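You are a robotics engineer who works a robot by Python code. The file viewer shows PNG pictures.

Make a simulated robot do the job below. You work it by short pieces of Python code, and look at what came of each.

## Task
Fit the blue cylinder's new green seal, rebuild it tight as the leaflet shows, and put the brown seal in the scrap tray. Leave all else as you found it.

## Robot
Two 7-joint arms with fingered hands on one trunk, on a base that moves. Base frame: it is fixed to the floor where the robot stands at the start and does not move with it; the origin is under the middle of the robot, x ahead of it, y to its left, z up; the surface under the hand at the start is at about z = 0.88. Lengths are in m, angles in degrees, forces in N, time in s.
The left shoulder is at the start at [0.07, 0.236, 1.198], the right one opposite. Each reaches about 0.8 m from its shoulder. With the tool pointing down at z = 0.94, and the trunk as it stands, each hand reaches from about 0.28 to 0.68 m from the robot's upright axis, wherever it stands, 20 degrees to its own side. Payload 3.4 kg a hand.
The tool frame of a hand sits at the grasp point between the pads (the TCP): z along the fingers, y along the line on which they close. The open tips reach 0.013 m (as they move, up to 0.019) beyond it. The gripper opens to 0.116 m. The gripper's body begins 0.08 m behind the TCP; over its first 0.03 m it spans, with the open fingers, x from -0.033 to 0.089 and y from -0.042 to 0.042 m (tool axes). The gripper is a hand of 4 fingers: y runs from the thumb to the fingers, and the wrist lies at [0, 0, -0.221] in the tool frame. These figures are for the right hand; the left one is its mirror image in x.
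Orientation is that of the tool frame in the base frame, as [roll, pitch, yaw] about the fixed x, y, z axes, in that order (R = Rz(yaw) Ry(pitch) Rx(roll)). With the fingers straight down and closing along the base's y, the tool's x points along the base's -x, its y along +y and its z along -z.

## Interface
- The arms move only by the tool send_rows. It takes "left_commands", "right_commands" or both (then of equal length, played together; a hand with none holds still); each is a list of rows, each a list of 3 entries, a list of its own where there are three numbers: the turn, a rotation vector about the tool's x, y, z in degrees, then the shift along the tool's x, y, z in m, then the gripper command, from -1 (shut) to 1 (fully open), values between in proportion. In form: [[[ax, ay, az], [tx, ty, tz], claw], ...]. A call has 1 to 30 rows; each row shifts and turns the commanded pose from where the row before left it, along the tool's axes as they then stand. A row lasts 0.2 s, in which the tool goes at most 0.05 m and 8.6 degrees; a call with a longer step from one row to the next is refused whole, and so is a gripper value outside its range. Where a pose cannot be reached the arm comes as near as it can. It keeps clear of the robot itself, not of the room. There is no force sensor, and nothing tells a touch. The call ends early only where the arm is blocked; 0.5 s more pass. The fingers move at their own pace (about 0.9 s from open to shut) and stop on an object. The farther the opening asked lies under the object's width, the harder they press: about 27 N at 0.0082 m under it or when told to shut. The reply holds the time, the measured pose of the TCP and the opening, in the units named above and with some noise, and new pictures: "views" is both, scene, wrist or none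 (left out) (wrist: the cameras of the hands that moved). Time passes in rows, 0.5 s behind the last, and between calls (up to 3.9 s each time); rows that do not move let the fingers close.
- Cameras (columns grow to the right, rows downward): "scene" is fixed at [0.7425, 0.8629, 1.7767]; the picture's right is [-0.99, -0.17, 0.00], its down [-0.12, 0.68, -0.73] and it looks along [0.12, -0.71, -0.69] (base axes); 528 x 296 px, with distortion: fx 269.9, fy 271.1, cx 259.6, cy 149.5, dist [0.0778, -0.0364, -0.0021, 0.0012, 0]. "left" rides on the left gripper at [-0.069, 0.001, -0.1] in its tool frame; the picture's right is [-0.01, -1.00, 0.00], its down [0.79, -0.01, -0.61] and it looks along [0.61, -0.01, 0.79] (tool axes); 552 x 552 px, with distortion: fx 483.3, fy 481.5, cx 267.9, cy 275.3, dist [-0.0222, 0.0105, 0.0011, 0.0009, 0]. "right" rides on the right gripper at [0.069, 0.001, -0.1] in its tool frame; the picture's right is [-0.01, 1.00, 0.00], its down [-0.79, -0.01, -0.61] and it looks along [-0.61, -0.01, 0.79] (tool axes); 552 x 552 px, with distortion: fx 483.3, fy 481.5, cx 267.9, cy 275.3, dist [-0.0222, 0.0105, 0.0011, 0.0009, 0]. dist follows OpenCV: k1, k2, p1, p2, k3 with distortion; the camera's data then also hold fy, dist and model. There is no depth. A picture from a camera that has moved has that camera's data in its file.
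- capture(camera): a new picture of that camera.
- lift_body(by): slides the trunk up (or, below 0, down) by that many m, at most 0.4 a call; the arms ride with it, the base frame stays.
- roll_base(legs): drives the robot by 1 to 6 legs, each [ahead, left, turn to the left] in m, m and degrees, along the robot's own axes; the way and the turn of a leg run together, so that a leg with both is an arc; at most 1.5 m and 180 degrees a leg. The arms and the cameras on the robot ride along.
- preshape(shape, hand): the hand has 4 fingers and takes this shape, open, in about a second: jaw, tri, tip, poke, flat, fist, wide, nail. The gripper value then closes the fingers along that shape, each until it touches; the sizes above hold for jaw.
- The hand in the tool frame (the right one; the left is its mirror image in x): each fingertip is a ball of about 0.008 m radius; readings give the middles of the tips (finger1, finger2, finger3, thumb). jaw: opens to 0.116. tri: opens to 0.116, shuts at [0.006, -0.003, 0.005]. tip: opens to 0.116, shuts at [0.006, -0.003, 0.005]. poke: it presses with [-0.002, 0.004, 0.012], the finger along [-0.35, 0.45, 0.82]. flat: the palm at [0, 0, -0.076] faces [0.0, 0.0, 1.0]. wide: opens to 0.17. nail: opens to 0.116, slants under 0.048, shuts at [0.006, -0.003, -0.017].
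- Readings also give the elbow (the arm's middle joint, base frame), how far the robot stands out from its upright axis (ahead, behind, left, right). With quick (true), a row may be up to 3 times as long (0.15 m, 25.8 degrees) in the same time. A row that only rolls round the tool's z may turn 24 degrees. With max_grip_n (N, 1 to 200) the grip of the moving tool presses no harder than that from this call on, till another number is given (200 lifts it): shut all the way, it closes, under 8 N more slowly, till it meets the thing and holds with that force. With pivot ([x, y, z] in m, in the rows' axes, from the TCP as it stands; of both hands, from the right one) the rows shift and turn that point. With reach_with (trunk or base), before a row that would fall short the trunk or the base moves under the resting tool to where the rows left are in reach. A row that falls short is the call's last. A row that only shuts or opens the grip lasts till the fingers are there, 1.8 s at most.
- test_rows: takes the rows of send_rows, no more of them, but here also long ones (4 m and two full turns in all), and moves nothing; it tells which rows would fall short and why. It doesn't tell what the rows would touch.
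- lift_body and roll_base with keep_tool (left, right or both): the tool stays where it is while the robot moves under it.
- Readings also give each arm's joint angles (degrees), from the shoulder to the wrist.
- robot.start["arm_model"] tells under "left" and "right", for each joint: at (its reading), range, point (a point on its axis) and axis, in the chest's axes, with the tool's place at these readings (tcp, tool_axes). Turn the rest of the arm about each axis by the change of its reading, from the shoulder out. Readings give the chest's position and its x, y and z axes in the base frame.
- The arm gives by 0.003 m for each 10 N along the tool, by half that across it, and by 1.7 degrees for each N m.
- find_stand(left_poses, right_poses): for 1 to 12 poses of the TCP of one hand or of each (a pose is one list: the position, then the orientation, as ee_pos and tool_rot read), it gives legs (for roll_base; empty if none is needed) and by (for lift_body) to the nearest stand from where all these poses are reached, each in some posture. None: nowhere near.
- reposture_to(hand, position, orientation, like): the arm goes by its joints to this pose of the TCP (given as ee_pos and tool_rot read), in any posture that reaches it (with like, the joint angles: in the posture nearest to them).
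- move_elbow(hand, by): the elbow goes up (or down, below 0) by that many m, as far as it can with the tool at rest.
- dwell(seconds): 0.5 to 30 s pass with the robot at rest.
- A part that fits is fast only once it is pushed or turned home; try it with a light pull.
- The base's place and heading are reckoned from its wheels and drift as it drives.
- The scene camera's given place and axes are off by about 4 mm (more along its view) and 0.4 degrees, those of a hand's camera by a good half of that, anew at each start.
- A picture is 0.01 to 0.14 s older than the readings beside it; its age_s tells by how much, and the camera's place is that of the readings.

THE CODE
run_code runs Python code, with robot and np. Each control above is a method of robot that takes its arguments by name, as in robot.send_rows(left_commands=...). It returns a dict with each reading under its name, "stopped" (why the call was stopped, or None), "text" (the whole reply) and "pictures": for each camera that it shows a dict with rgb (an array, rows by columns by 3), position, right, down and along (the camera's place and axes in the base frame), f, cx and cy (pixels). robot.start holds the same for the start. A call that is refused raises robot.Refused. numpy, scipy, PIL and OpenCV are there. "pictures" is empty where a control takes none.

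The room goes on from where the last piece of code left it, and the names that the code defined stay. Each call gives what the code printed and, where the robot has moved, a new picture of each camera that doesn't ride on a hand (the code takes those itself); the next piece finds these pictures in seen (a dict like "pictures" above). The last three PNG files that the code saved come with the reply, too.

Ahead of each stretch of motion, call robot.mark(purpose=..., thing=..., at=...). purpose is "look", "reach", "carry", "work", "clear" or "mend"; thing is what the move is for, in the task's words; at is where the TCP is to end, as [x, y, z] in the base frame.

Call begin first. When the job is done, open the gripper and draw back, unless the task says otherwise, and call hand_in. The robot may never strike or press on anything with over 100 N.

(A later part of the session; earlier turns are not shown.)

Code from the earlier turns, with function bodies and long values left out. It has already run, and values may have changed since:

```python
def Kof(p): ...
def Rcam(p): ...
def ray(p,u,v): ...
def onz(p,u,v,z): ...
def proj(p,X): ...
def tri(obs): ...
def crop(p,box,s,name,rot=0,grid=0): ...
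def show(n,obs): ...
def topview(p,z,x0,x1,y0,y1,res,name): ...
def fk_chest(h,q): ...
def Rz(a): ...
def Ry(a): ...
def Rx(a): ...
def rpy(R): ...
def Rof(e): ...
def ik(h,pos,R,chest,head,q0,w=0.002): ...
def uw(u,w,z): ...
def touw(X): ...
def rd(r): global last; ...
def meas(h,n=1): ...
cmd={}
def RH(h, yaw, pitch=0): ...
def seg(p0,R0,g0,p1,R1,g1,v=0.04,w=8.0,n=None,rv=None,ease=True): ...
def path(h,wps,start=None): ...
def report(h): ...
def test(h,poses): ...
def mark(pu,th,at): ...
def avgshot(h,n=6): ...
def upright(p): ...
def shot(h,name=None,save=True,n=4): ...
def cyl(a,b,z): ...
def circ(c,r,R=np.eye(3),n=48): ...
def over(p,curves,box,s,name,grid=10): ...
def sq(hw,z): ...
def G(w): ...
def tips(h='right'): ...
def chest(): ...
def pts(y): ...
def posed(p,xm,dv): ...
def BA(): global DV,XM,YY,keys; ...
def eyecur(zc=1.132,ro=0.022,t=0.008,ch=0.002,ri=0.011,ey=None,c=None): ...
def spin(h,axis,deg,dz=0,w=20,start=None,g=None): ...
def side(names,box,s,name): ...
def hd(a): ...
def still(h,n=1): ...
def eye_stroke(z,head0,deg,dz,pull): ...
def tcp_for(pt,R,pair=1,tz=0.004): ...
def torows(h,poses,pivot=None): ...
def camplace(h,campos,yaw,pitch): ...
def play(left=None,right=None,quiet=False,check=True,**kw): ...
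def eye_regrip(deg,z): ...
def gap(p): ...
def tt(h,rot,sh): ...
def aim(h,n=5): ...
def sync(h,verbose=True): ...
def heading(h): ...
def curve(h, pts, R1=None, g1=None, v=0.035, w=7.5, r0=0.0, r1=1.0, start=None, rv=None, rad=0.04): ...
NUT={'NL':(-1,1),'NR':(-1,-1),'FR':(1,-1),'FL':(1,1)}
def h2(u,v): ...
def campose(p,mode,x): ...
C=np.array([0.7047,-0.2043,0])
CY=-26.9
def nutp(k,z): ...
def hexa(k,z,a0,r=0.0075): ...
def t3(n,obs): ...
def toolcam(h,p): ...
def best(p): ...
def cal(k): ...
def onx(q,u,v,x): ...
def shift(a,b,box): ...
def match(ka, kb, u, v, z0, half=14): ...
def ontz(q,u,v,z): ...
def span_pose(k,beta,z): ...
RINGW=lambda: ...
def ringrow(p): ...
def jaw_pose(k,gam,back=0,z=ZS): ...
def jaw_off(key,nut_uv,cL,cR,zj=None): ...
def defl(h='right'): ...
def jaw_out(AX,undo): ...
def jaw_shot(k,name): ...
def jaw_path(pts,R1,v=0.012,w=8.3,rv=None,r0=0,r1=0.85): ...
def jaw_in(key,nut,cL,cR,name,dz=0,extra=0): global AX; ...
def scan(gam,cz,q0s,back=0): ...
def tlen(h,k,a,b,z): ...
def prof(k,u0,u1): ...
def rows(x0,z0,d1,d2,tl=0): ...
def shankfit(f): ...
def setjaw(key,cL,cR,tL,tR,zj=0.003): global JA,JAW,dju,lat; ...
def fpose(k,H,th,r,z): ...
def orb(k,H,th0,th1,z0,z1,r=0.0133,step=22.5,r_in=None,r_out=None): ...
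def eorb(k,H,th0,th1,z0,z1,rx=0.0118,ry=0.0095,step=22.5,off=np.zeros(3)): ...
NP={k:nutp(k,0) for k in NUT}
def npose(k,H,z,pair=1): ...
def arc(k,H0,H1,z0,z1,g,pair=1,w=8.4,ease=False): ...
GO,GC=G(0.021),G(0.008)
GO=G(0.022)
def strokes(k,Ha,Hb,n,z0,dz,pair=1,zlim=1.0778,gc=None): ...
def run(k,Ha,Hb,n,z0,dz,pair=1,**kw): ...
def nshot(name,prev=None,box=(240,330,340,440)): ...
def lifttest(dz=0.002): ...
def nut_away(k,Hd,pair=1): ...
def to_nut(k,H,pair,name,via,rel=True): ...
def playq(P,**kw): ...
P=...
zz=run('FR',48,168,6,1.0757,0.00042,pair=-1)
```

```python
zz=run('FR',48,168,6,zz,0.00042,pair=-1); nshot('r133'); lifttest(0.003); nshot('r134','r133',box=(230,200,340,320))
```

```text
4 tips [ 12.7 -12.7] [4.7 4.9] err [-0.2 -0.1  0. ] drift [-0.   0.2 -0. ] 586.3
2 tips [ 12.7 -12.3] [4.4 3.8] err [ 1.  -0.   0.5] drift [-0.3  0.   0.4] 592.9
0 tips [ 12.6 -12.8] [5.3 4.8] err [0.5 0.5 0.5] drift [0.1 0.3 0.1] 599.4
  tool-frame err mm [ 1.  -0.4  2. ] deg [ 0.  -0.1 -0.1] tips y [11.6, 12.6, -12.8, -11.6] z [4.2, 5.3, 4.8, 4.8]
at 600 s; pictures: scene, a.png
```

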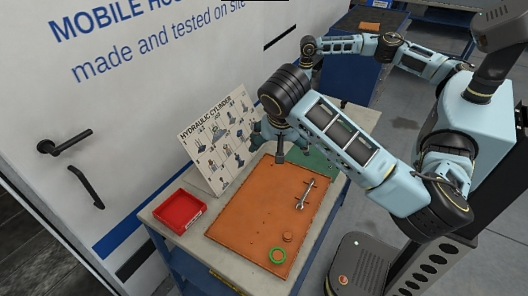

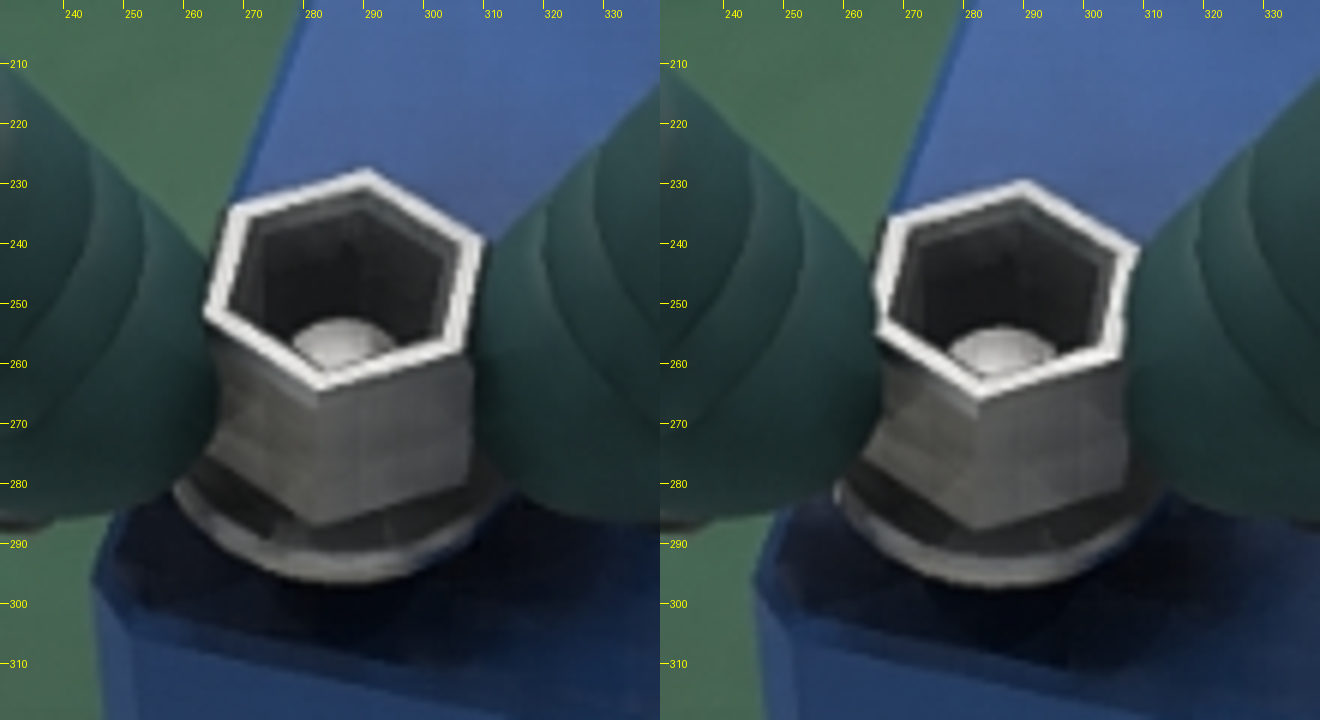

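```python
sync('right',False); zz=run('FR',48,168,2,1.0806,0.00042,pair=-1); nshot('r133'); lifttest(0.003); nshot('r134','r133',box=(230,200,340,320))
```

```text
0 tips [ 12.6 -12.8] [5.3 4.8] err [ 0.4 -0.4 -0.7] drift [-0.   0.2  0. ] 607.2
  tool-frame err mm [ 0.4 -0.5 -1.5] deg [ 0.1 -0.2 -0.1] tips y [11.9, 12.6, -12.8, -11.6] z [4.5, 5.3, 6.3, 4.8]
at 608 s; pictures: scene, a.png
```

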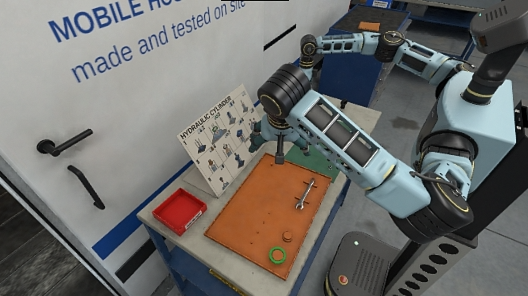

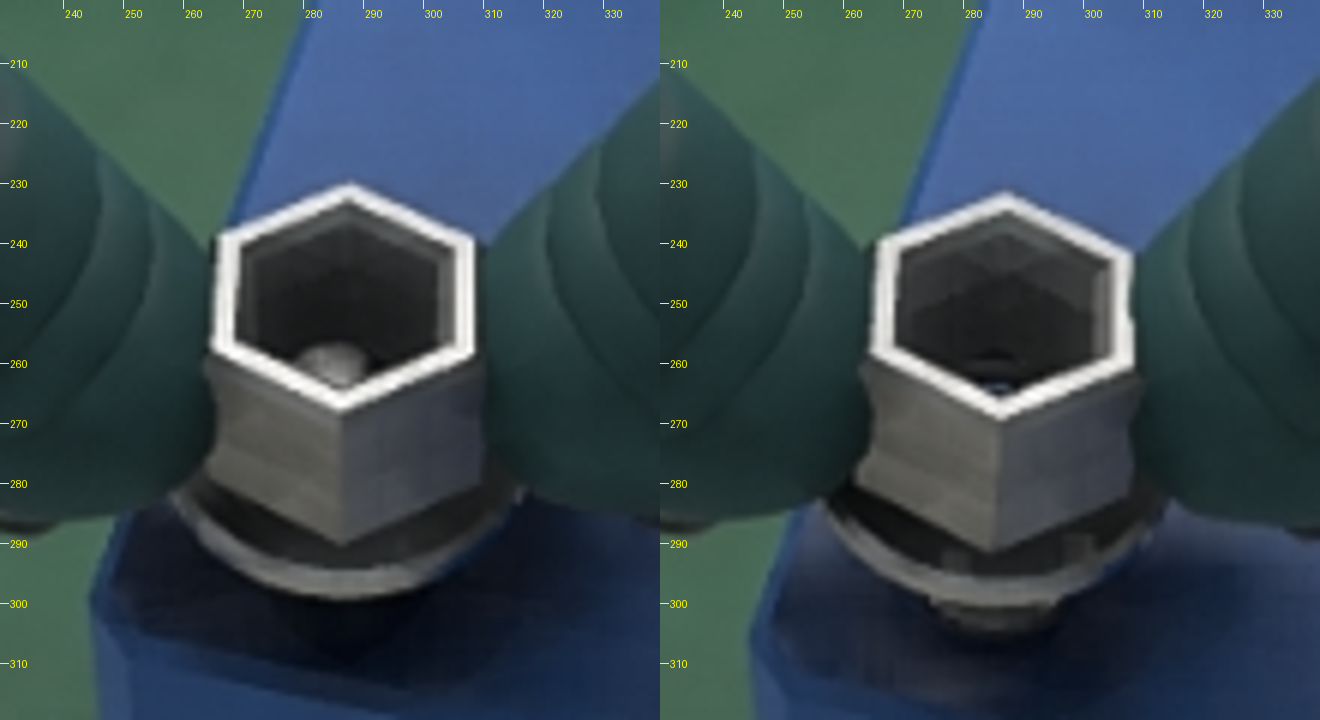

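```python
sync('right',False); nut_away('FR',160,-1)
```

```text
right pos [ 0.5467 -0.1092  0.8951] err mm [-0.7 -0.6  1.3] deg [-0.   0.2  0.1] w 0.0073 q [90.0, 36.7, -119.9, 111.4, -101.8, 62.4, -13.5] t 612.9
  tool-frame err mm [-0.5  0.8 -1.3] deg [-0.1 -0.2 -0.1] tips y [11.9, 12.6, -11.2, -11.6] z [4.5, 5.3, 4.2, 4.8]
at 613 s; pictures: scene, a.png
```

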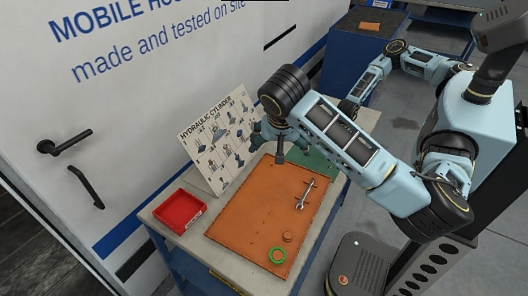

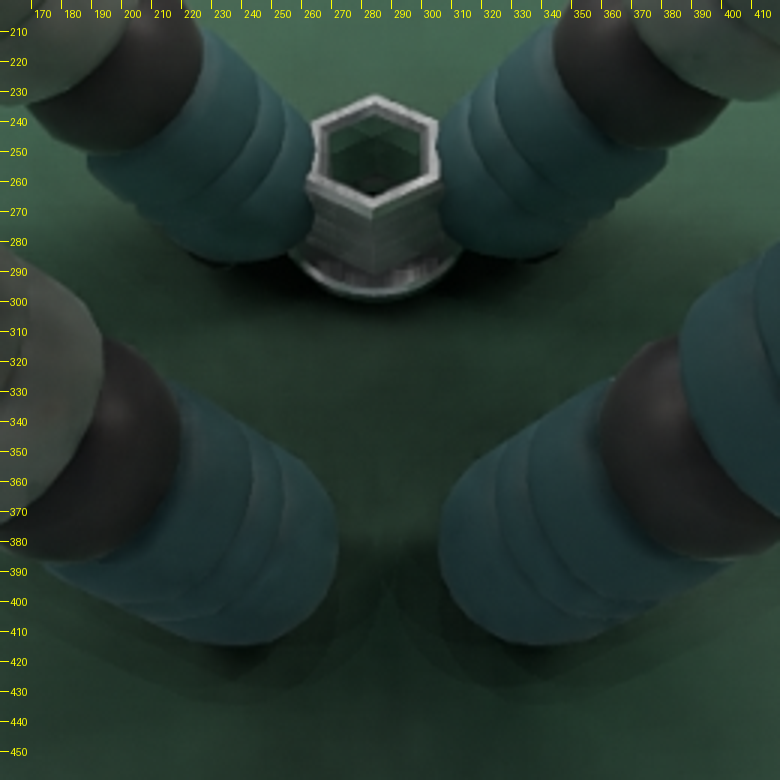

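```python
to_nut('NR',181,1,'r135',[np.array([0.575,-0.17,1.09])])
```

```text
right pos [ 0.6473 -0.2151  1.0925] err mm [ 0.8  1.  -0.5] deg [-0.   0.2  0.1] w 0.0237 q [106.7, 39.8, -106.3, 88.3, -77.0, 85.2, -65.8] t 616.4
pred [[288.07765077 408.61073818]]
at 616 s; pictures: scene, a.png
```

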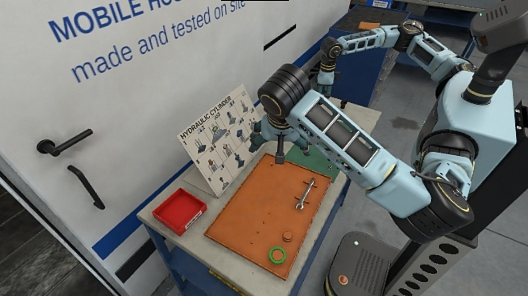

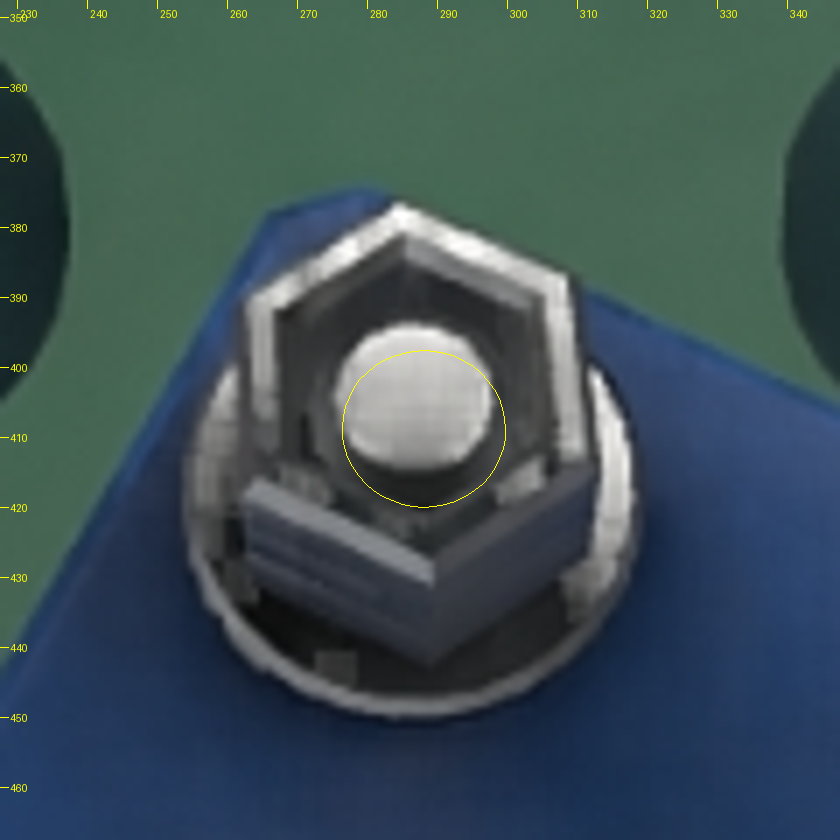

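```python
NP['NR']=NP['NR']+0.0004*hd(271)+0.0006*hd(181)
mark('work','near-right nut',npose('NR',258,1.0778)[0])
P=path('right',[dict(p=npose('NR',183,1.0775)[0],R=RH('right',183),g=GO,n=2)])+[(*npose('NR',184,1.0775),GC)]+arc('NR',184,258,1.0775,1.0775,GC,w=12,ease=True)
play(right=P,max_grip_n=10,quick=True,check=False,quiet=True); defl(); sync('right',False); nshot('r136')
zz=run('NR',138,258,6,1.0757,0.00042); nshot('r137','r136')
```

```text
tool-frame err mm [-0.5  0.9  0.4] deg [ 0.1 -0.1 -0.2] tips y [11.5, 6.0, -7.2, -12.1] z [3.6, 2.3, 2.4, 4.0]
4 tips [ 11.5 -13.2] [3.6 4.1] err [-0.6  1.   0.4] drift [ 0.3  0.3 -0.1] 625.8
2 tips [ 11.5 -13.2] [3.6 4.1] err [-0.6  1.1  0.8] drift [0.2 0.2 0. ] 632.5
0 tips [ 13.5 -11.6] [3.7 4.2] err [-0.1  0.1 -0.9] drift [-0.4 -0.2  0.1] 639.0
at 639 s; pictures: scene, a.png
```

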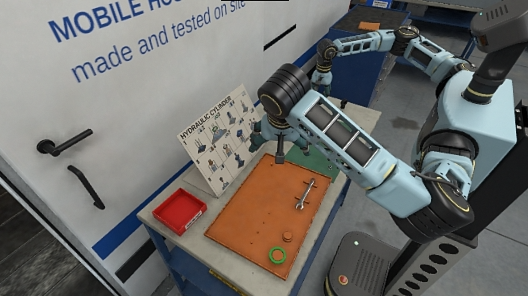

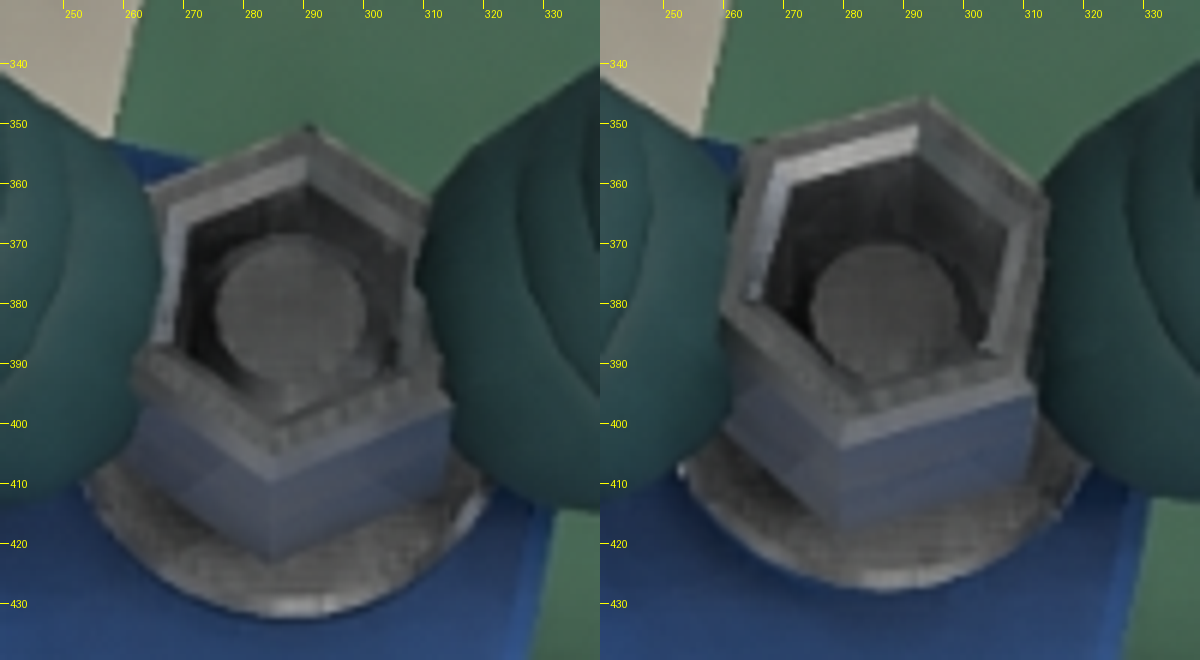

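```python
zz=run('NR',138,258,7,zz,0.00042); nshot('r138'); lifttest(0.003); nshot('r139','r138')
```

```text
5 tips [ 11.9 -13.2] [3.9 3.6] err [-1.6  1.2 -0.8] drift [0.6 0.8 0.1] 645.7
3 tips [ 11.9 -13. ] [3.9 2.7] err [-1.   1.4 -0.3] drift [0.3 0.  0.3] 652.2
1 tips [ 11.9 -13. ] [3.9 3. ] err [ 0.3  1.1 -1. ] drift [ 0.2  0.1 -0.1] 658.9
0 tips [ 13.1 -12.2] [3.4 3.5] err [ 0.6  0.9 -0.2] drift [ 0.  -0.5  0.3] 662.8
  tool-frame err mm [-0.2 -0.1  0.4] deg [ 0.  -0.1  0.1] tips y [13.1, 5.8, -5.8, -12.2] z [3.4, 1.9, 2.4, 3.5]
at 664 s; pictures: scene, a.png
```

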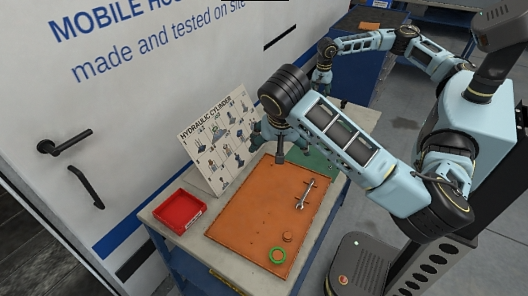

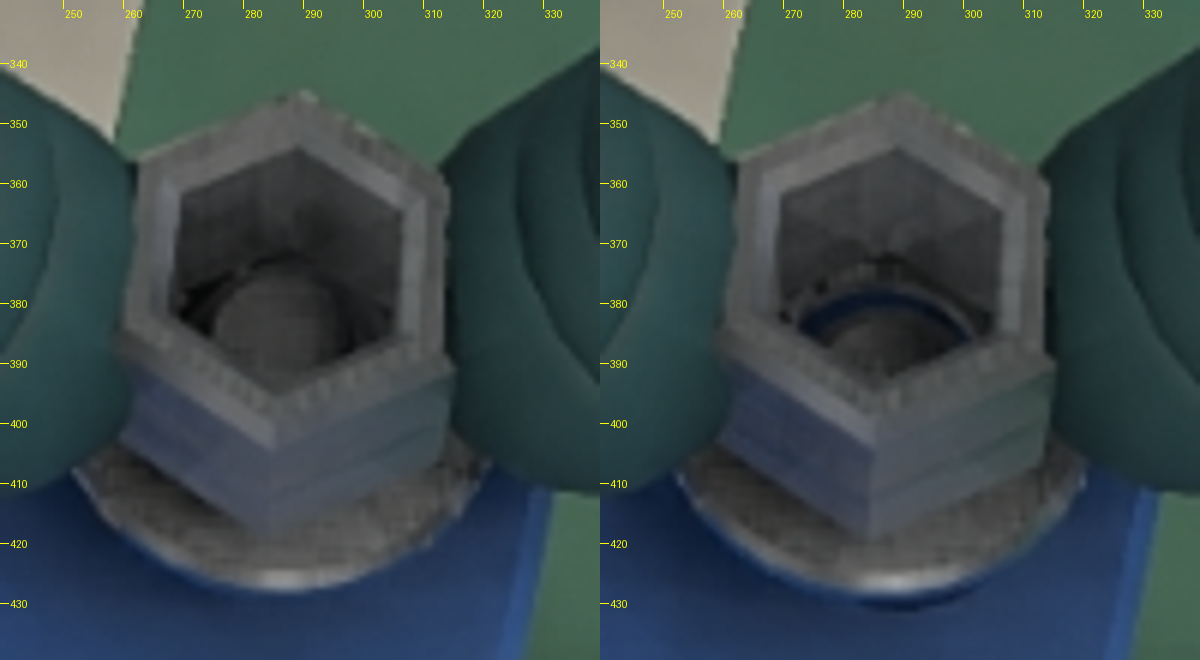

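```python
sync('right',False); nut_away('NR',205,1)
```

```text
right pos [ 0.4909 -0.1652  0.8942] err mm [0.6 0.7 0.4] deg [ 0.   0.2 -0. ] w 0.011 q [87.4, 55.4, -119.3, 122.1, -109.3, 64.8, -64.5] t 666.9
  tool-frame err mm [ 0.9 -0.4 -0.4] deg [ 0.1 -0.2  0. ] tips y [13.1, 5.8, -5.8, -12.2] z [3.4, 1.9, 2.4, 3.5]
at 667 s; pictures: scene, a.png
```

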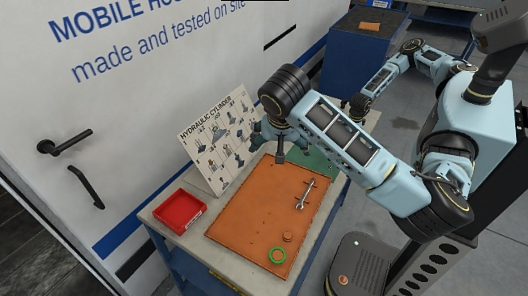

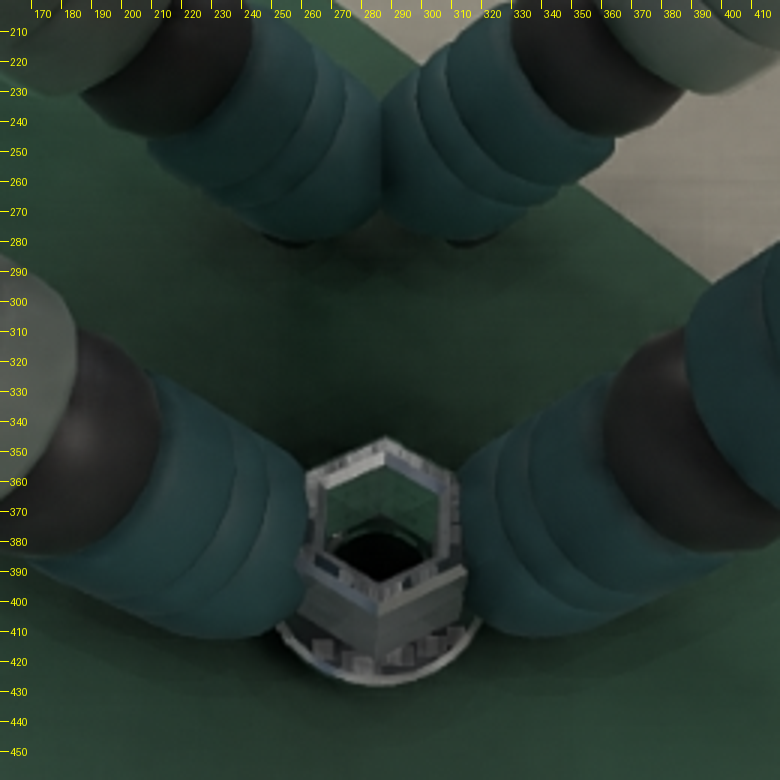

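```python
Cn=np.mean([NP[k] for k in NP],0); print(Cn-C, [(NP[k]-nutp(k,0)).round(4) for k in NP]); C=Cn.copy()
p0,R0=cmd['right']; HH=CY+180; R1=RH('right',HH); mark('reach','blue head',C+[0,0,1.056])
P=[(p0,R0,G(0.022)),(p0+[0,0,0.008],R0,G(0.024))]
P+=curve('right',[p0+[0,0,0.07],[0.60,-0.18,1.135],C+[0,0,1.14],C+[0,0,1.085]],R1,G(0.098),v=0.04,r0=0.15,r1=0.75,start=P[-1],rad=0.03)
play(right=P); sync('right',False); p=shot('right','r140',save=False); p['aim']=cmd['right']; q=cal('r140')
over(q,[circ(nutp(k,1.073),0.003) for k in NUT]+[sq(0.04,1.062),circ(C+[0,0,1.062],0.016)],(0,0,552,552),2,'a.png')
```

```text
[-0.00042541  0.00122299  0.        ] [array([-0.0004,  0.0012,  0.    ]), array([-0.001 ,  0.0008,  0.    ]), array([-0.0001,  0.001 ,  0.    ]), array([-0.0003,  0.0018,  0.    ])]
right pos [ 0.705  -0.2035  1.0845] err mm [ 0.7 -0.4 -0.5] deg [0.  0.2 0. ] w 0.0995 q [100.8, 27.2, -102.0, 69.8, -78.6, 86.8, -42.7] t 671.3
at 671 s; pictures: scene, a.png
```

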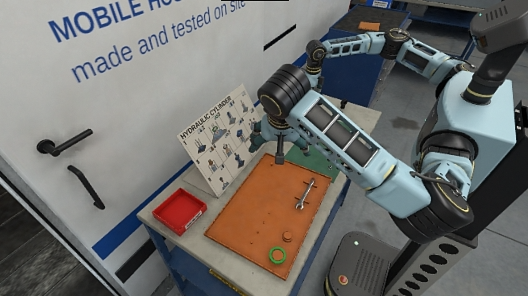

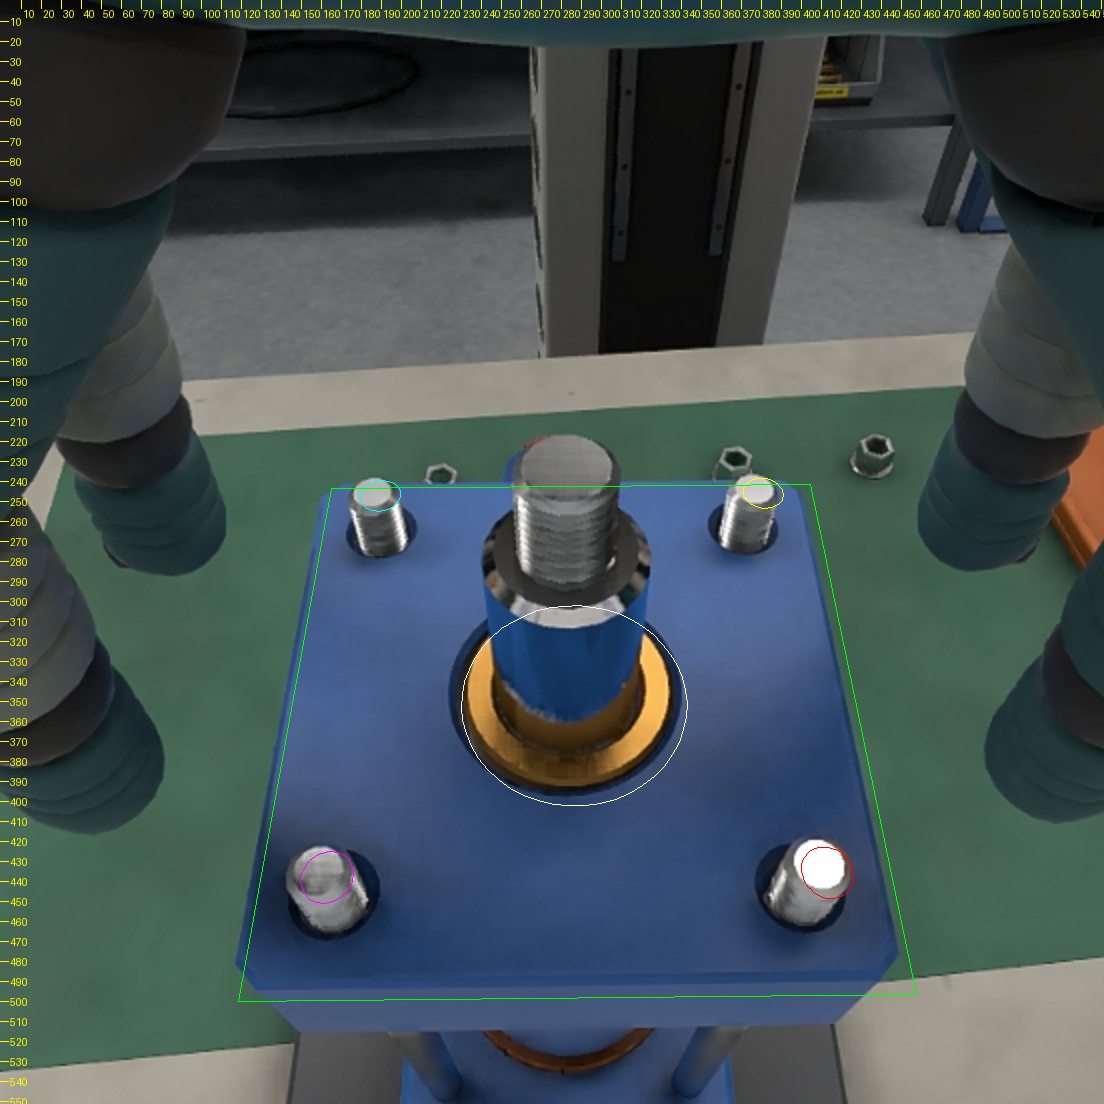

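```python
p0,R0=cmd['right']; p1=p0+R0@[0,0.0006,0]; p1[2]=1.057; HEAD_GRASP=(p1.copy(),R0.copy())
play(right=path('right',[dict(p=p1,n=3),dict(g=-1,n=1)])+[(p1,R0,-1.0)],max_grip_n=200); defl(); sync('right',False); p=shot('right','head_held',save=False); p['aim']=cmd['right']
mark('carry','blue head',uw(0.53,-0.20,0.897))
play(right=[(p1+[0,0,d],R0,-1.0) for d in (0.002,0.006,0.012,0.02)]); defl(); sync('right',False); p=shot('right','r141',save=False); p['aim']=cmd['right']; side(['head_held','r141'],(60,150,500,552),2,'a.png')
p=shot('left','l52',save=False); p['aim']=cmd['left']; crop(p,(280,190,430,420),5,'b.png')
```

```text
right pos [ 0.7041 -0.2021  1.0549] err mm [ 0.1  1.4 -2.1] deg [0.1 0.2 0. ] w 0.0738 q [98.1, 27.6, -102.9, 70.6, -80.1, 83.8, -42.4] t 674.0
  tool-frame err mm [-0.5 -1.2  2.1] deg [ 0.  -0.2 -0. ] tips y [45.5, 45.1, -44.2, -44.3] z [5.5, 5.3, 5.2, 4.0]
right pos [ 0.7039 -0.2036  1.0768] err mm [-0.1 -0.1 -0.2] deg [0.1 0.2 0. ] w 0.0738 q [101.2, 27.8, -103.7, 71.1, -77.9, 85.3, -42.3] t 676.0
  tool-frame err mm [-0.   0.2  0.2] deg [ 0.  -0.2 -0. ] tips y [45.5, 45.1, -44.2, -44.3] z [5.5, 5.3, 5.2, 4.0]
at 676 s; pictures: scene, a.png, b.png
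```

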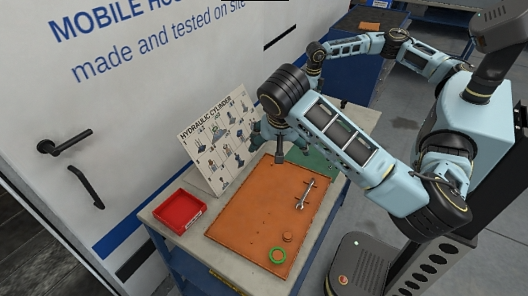

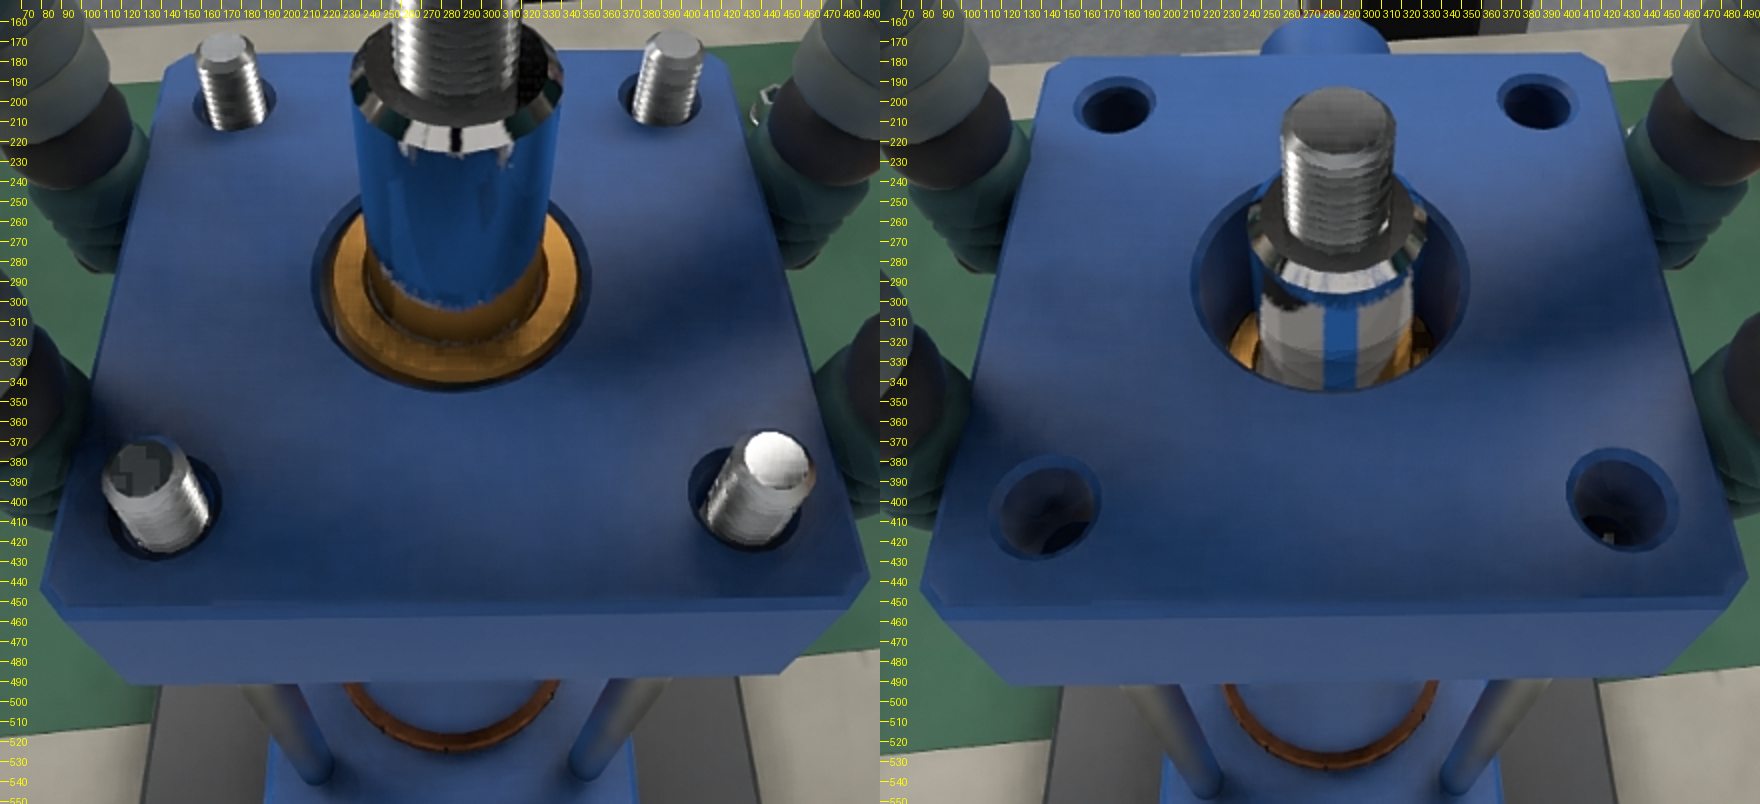

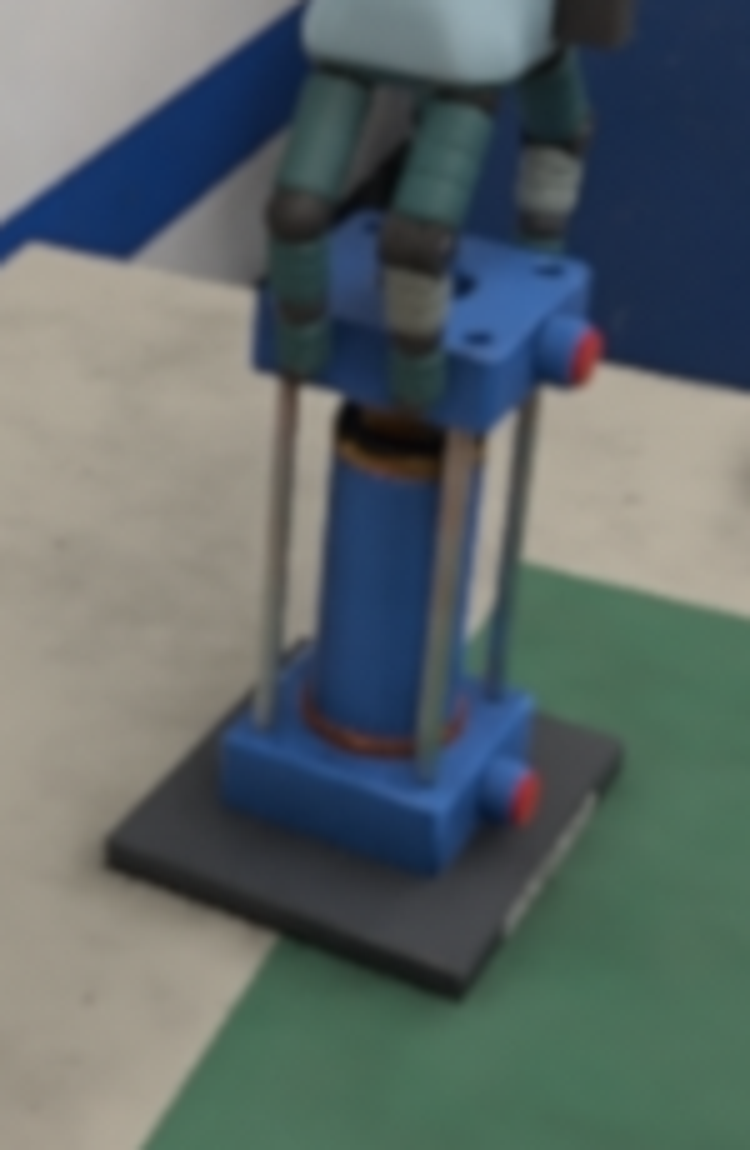

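```python
p0,R0=cmd['right']; HS=uw(0.53,-0.20,0)
P=path('right',[dict(p=[p0[0],p0[1],1.125],v=0.02,ease=False)])
P+=curve('right',[[p0[0],p0[1],1.16],[0.56,-0.31,1.14],HS+[0,0,0.97],HS+[0,0,0.905]],v=0.04,start=P[-1],rad=0.04)
print([p.round(3).tolist() for p,_,_ in P[:8]])
P+=path('right',[dict(p=HS+[0,0,0.8955],n=2)],start=P[-1])
play(right=P); defl(); sync('right'); p=shot('right','head_set'); p['aim']=cmd['right']
```

```text
[[0.704, -0.203, 1.093], [0.704, -0.203, 1.109], [0.704, -0.203, 1.125], [0.704, -0.203, 1.136], [0.694, -0.211, 1.156], [0.663, -0.234, 1.154], [0.633, -0.256, 1.15], [0.602, -0.279, 1.146]]
right pos [ 0.4179 -0.3829  0.8982] err mm [-1.3 -1.8  2.7] deg [0.  0.2 0. ] w 0.0734 q [88.7, 86.9, -117.5, 108.0, -99.8, 62.9, -60.5] t 680.4
  tool-frame err mm [-0.3  2.2 -2.7] deg [-0.1 -0.2 -0. ] tips y [45.5, 45.7, -44.2, -44.0] z [5.5, 4.8, 5.2, 4.5]
sync right drift [-0.5  0.1  0.4] [ 0.  0. -0.] meas-aim [-0.7 -1.9  2.3]
at 680 s; pictures: scene, head_set.png
```

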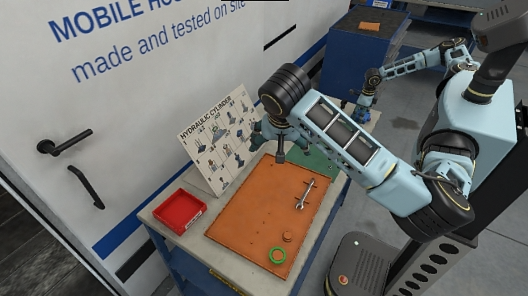

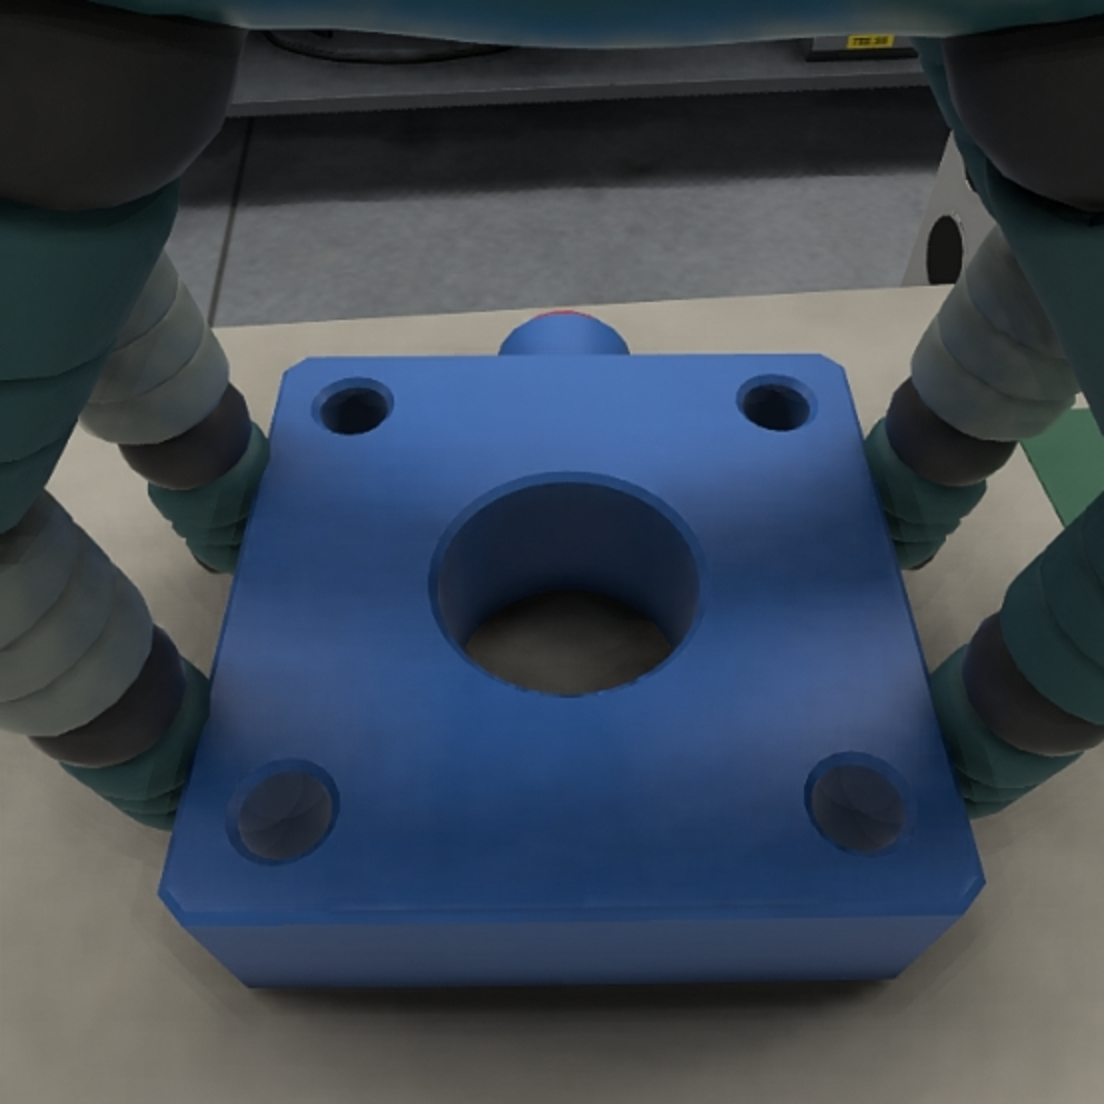

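```python
p0,R0=cmd['right']; p0=np.array([p0[0],p0[1],0.8978]); HEAD_SET=(p0.copy(),R0.copy())
HD=CY+225; R1=RH('right',HD); mark('reach','black O-ring',C+[0,0,1.04])
P=[(p0,R0,G(0.08)),(p0,R0,G(0.096))]
P+=curve('right',[p0+[0,0,0.09],[0.58,-0.29,1.135],C+[0,0,1.145],C+[0,0,1.10]],R1,G(0.06),v=0.04,r0=0.2,r1=0.75,start=P[-1],rad=0.035)
play(right=P); sync('right',False); p=shot('right','r142'); p['aim']=cmd['right']
p=shot('left','l53',save=False); p['aim']=cmd['left']; crop(p,(300,220,410,330),8,'b.png',grid=10)
```

```text
right pos [ 0.7038 -0.2024  1.0989] err mm [-0.5  0.7 -1.1] deg [-0.   0.1 -0.1] w 0.0597 q [101.8, 27.6, -101.0, 70.2, -78.3, 88.3, -87.5] t 685.5
at 686 s; pictures: scene, r142.png, b.png
```

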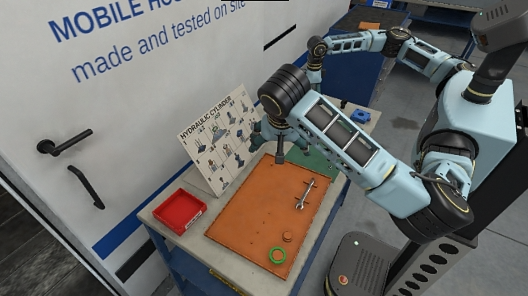

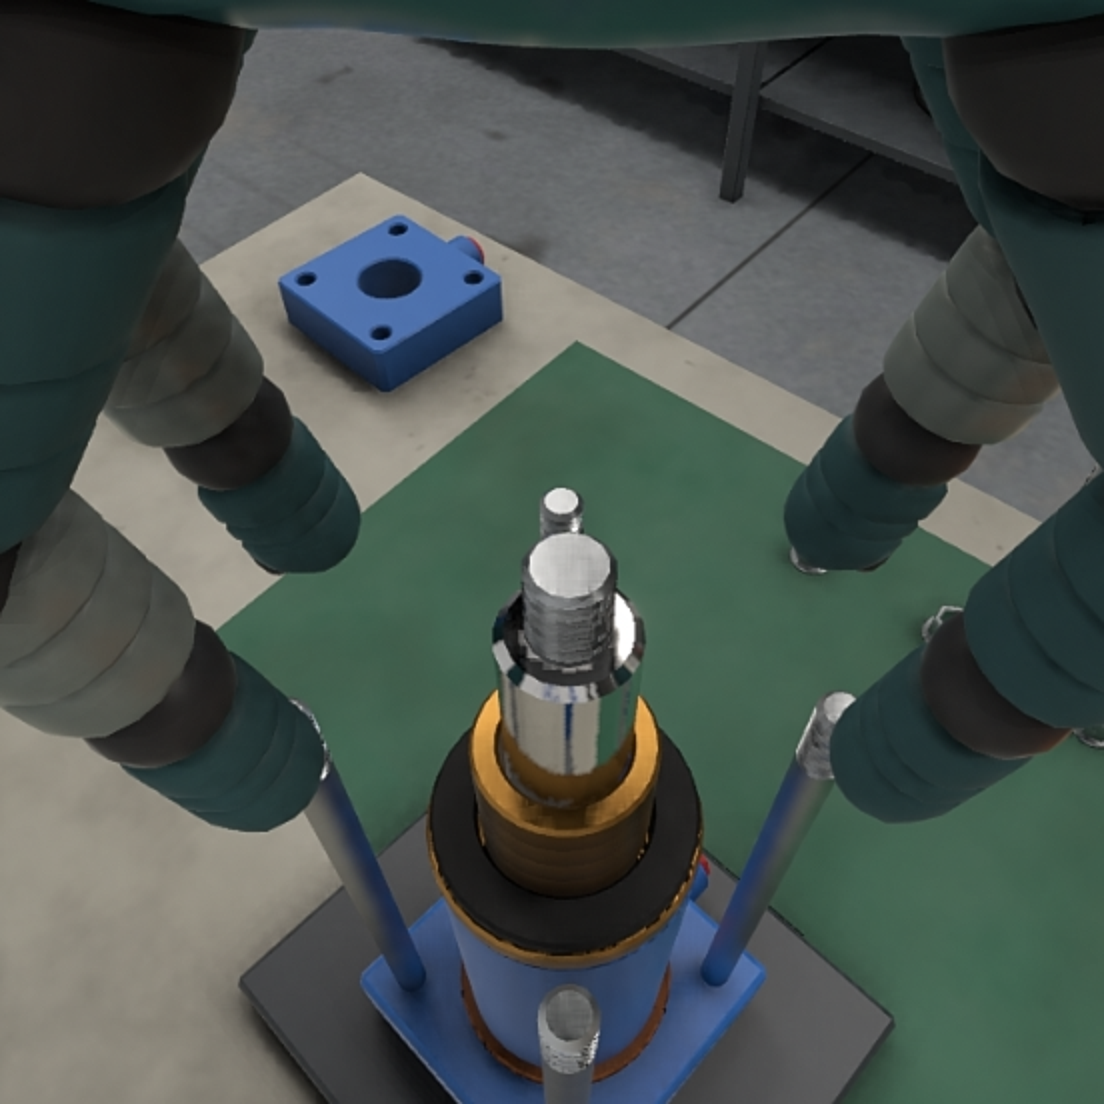

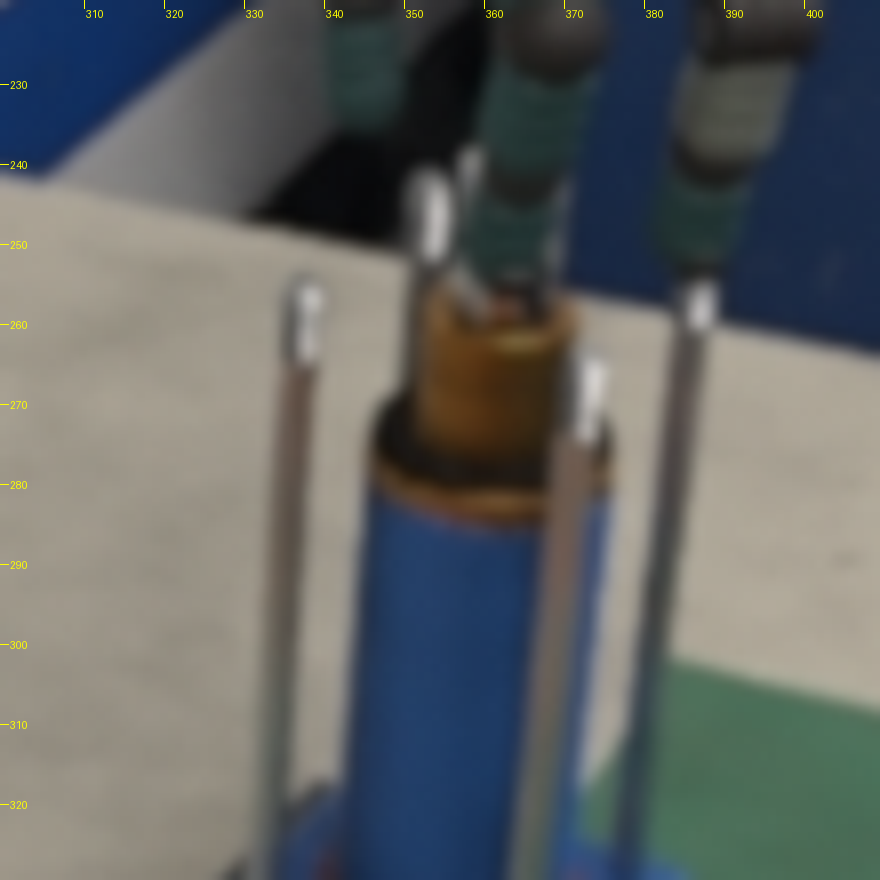

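```python
q=cal('r142'); Cc=onz(q,285,283,1.110); print(Cc-C)
for k,uv in (('NR',(280.7,250)),('FL',(285,510)),('NL',(419,353))): print(k,onz(q,*uv,1.073)-nutp(k,1.073))
Cv=C+np.array([0.0002,-0.0008,0])
over(q,[circ(Cv+[0,0,1.062],0.0145),circ(Cv+[0,0,1.034],0.0235),circ(Cv+[0,0,1.031],0.024),circ(Cv+[0,0,1.027],0.024),circ(Cv+[0,0,1.037],0.0155)],(200,330,370,500),6,'a.png'); crop(q,(200,330,370,500),6,'b.png',grid=10)
```

```text
[ 1.14899414e-03 -5.00167798e-04  1.11000000e+00]
NR [ 0.00148242 -0.00131097  0.        ]
FL [ 0.00124814 -0.00081829  0.        ]
NL [ 0.00059749 -0.00230309  0.        ]
at 686 s; pictures: a.png, b.png
```

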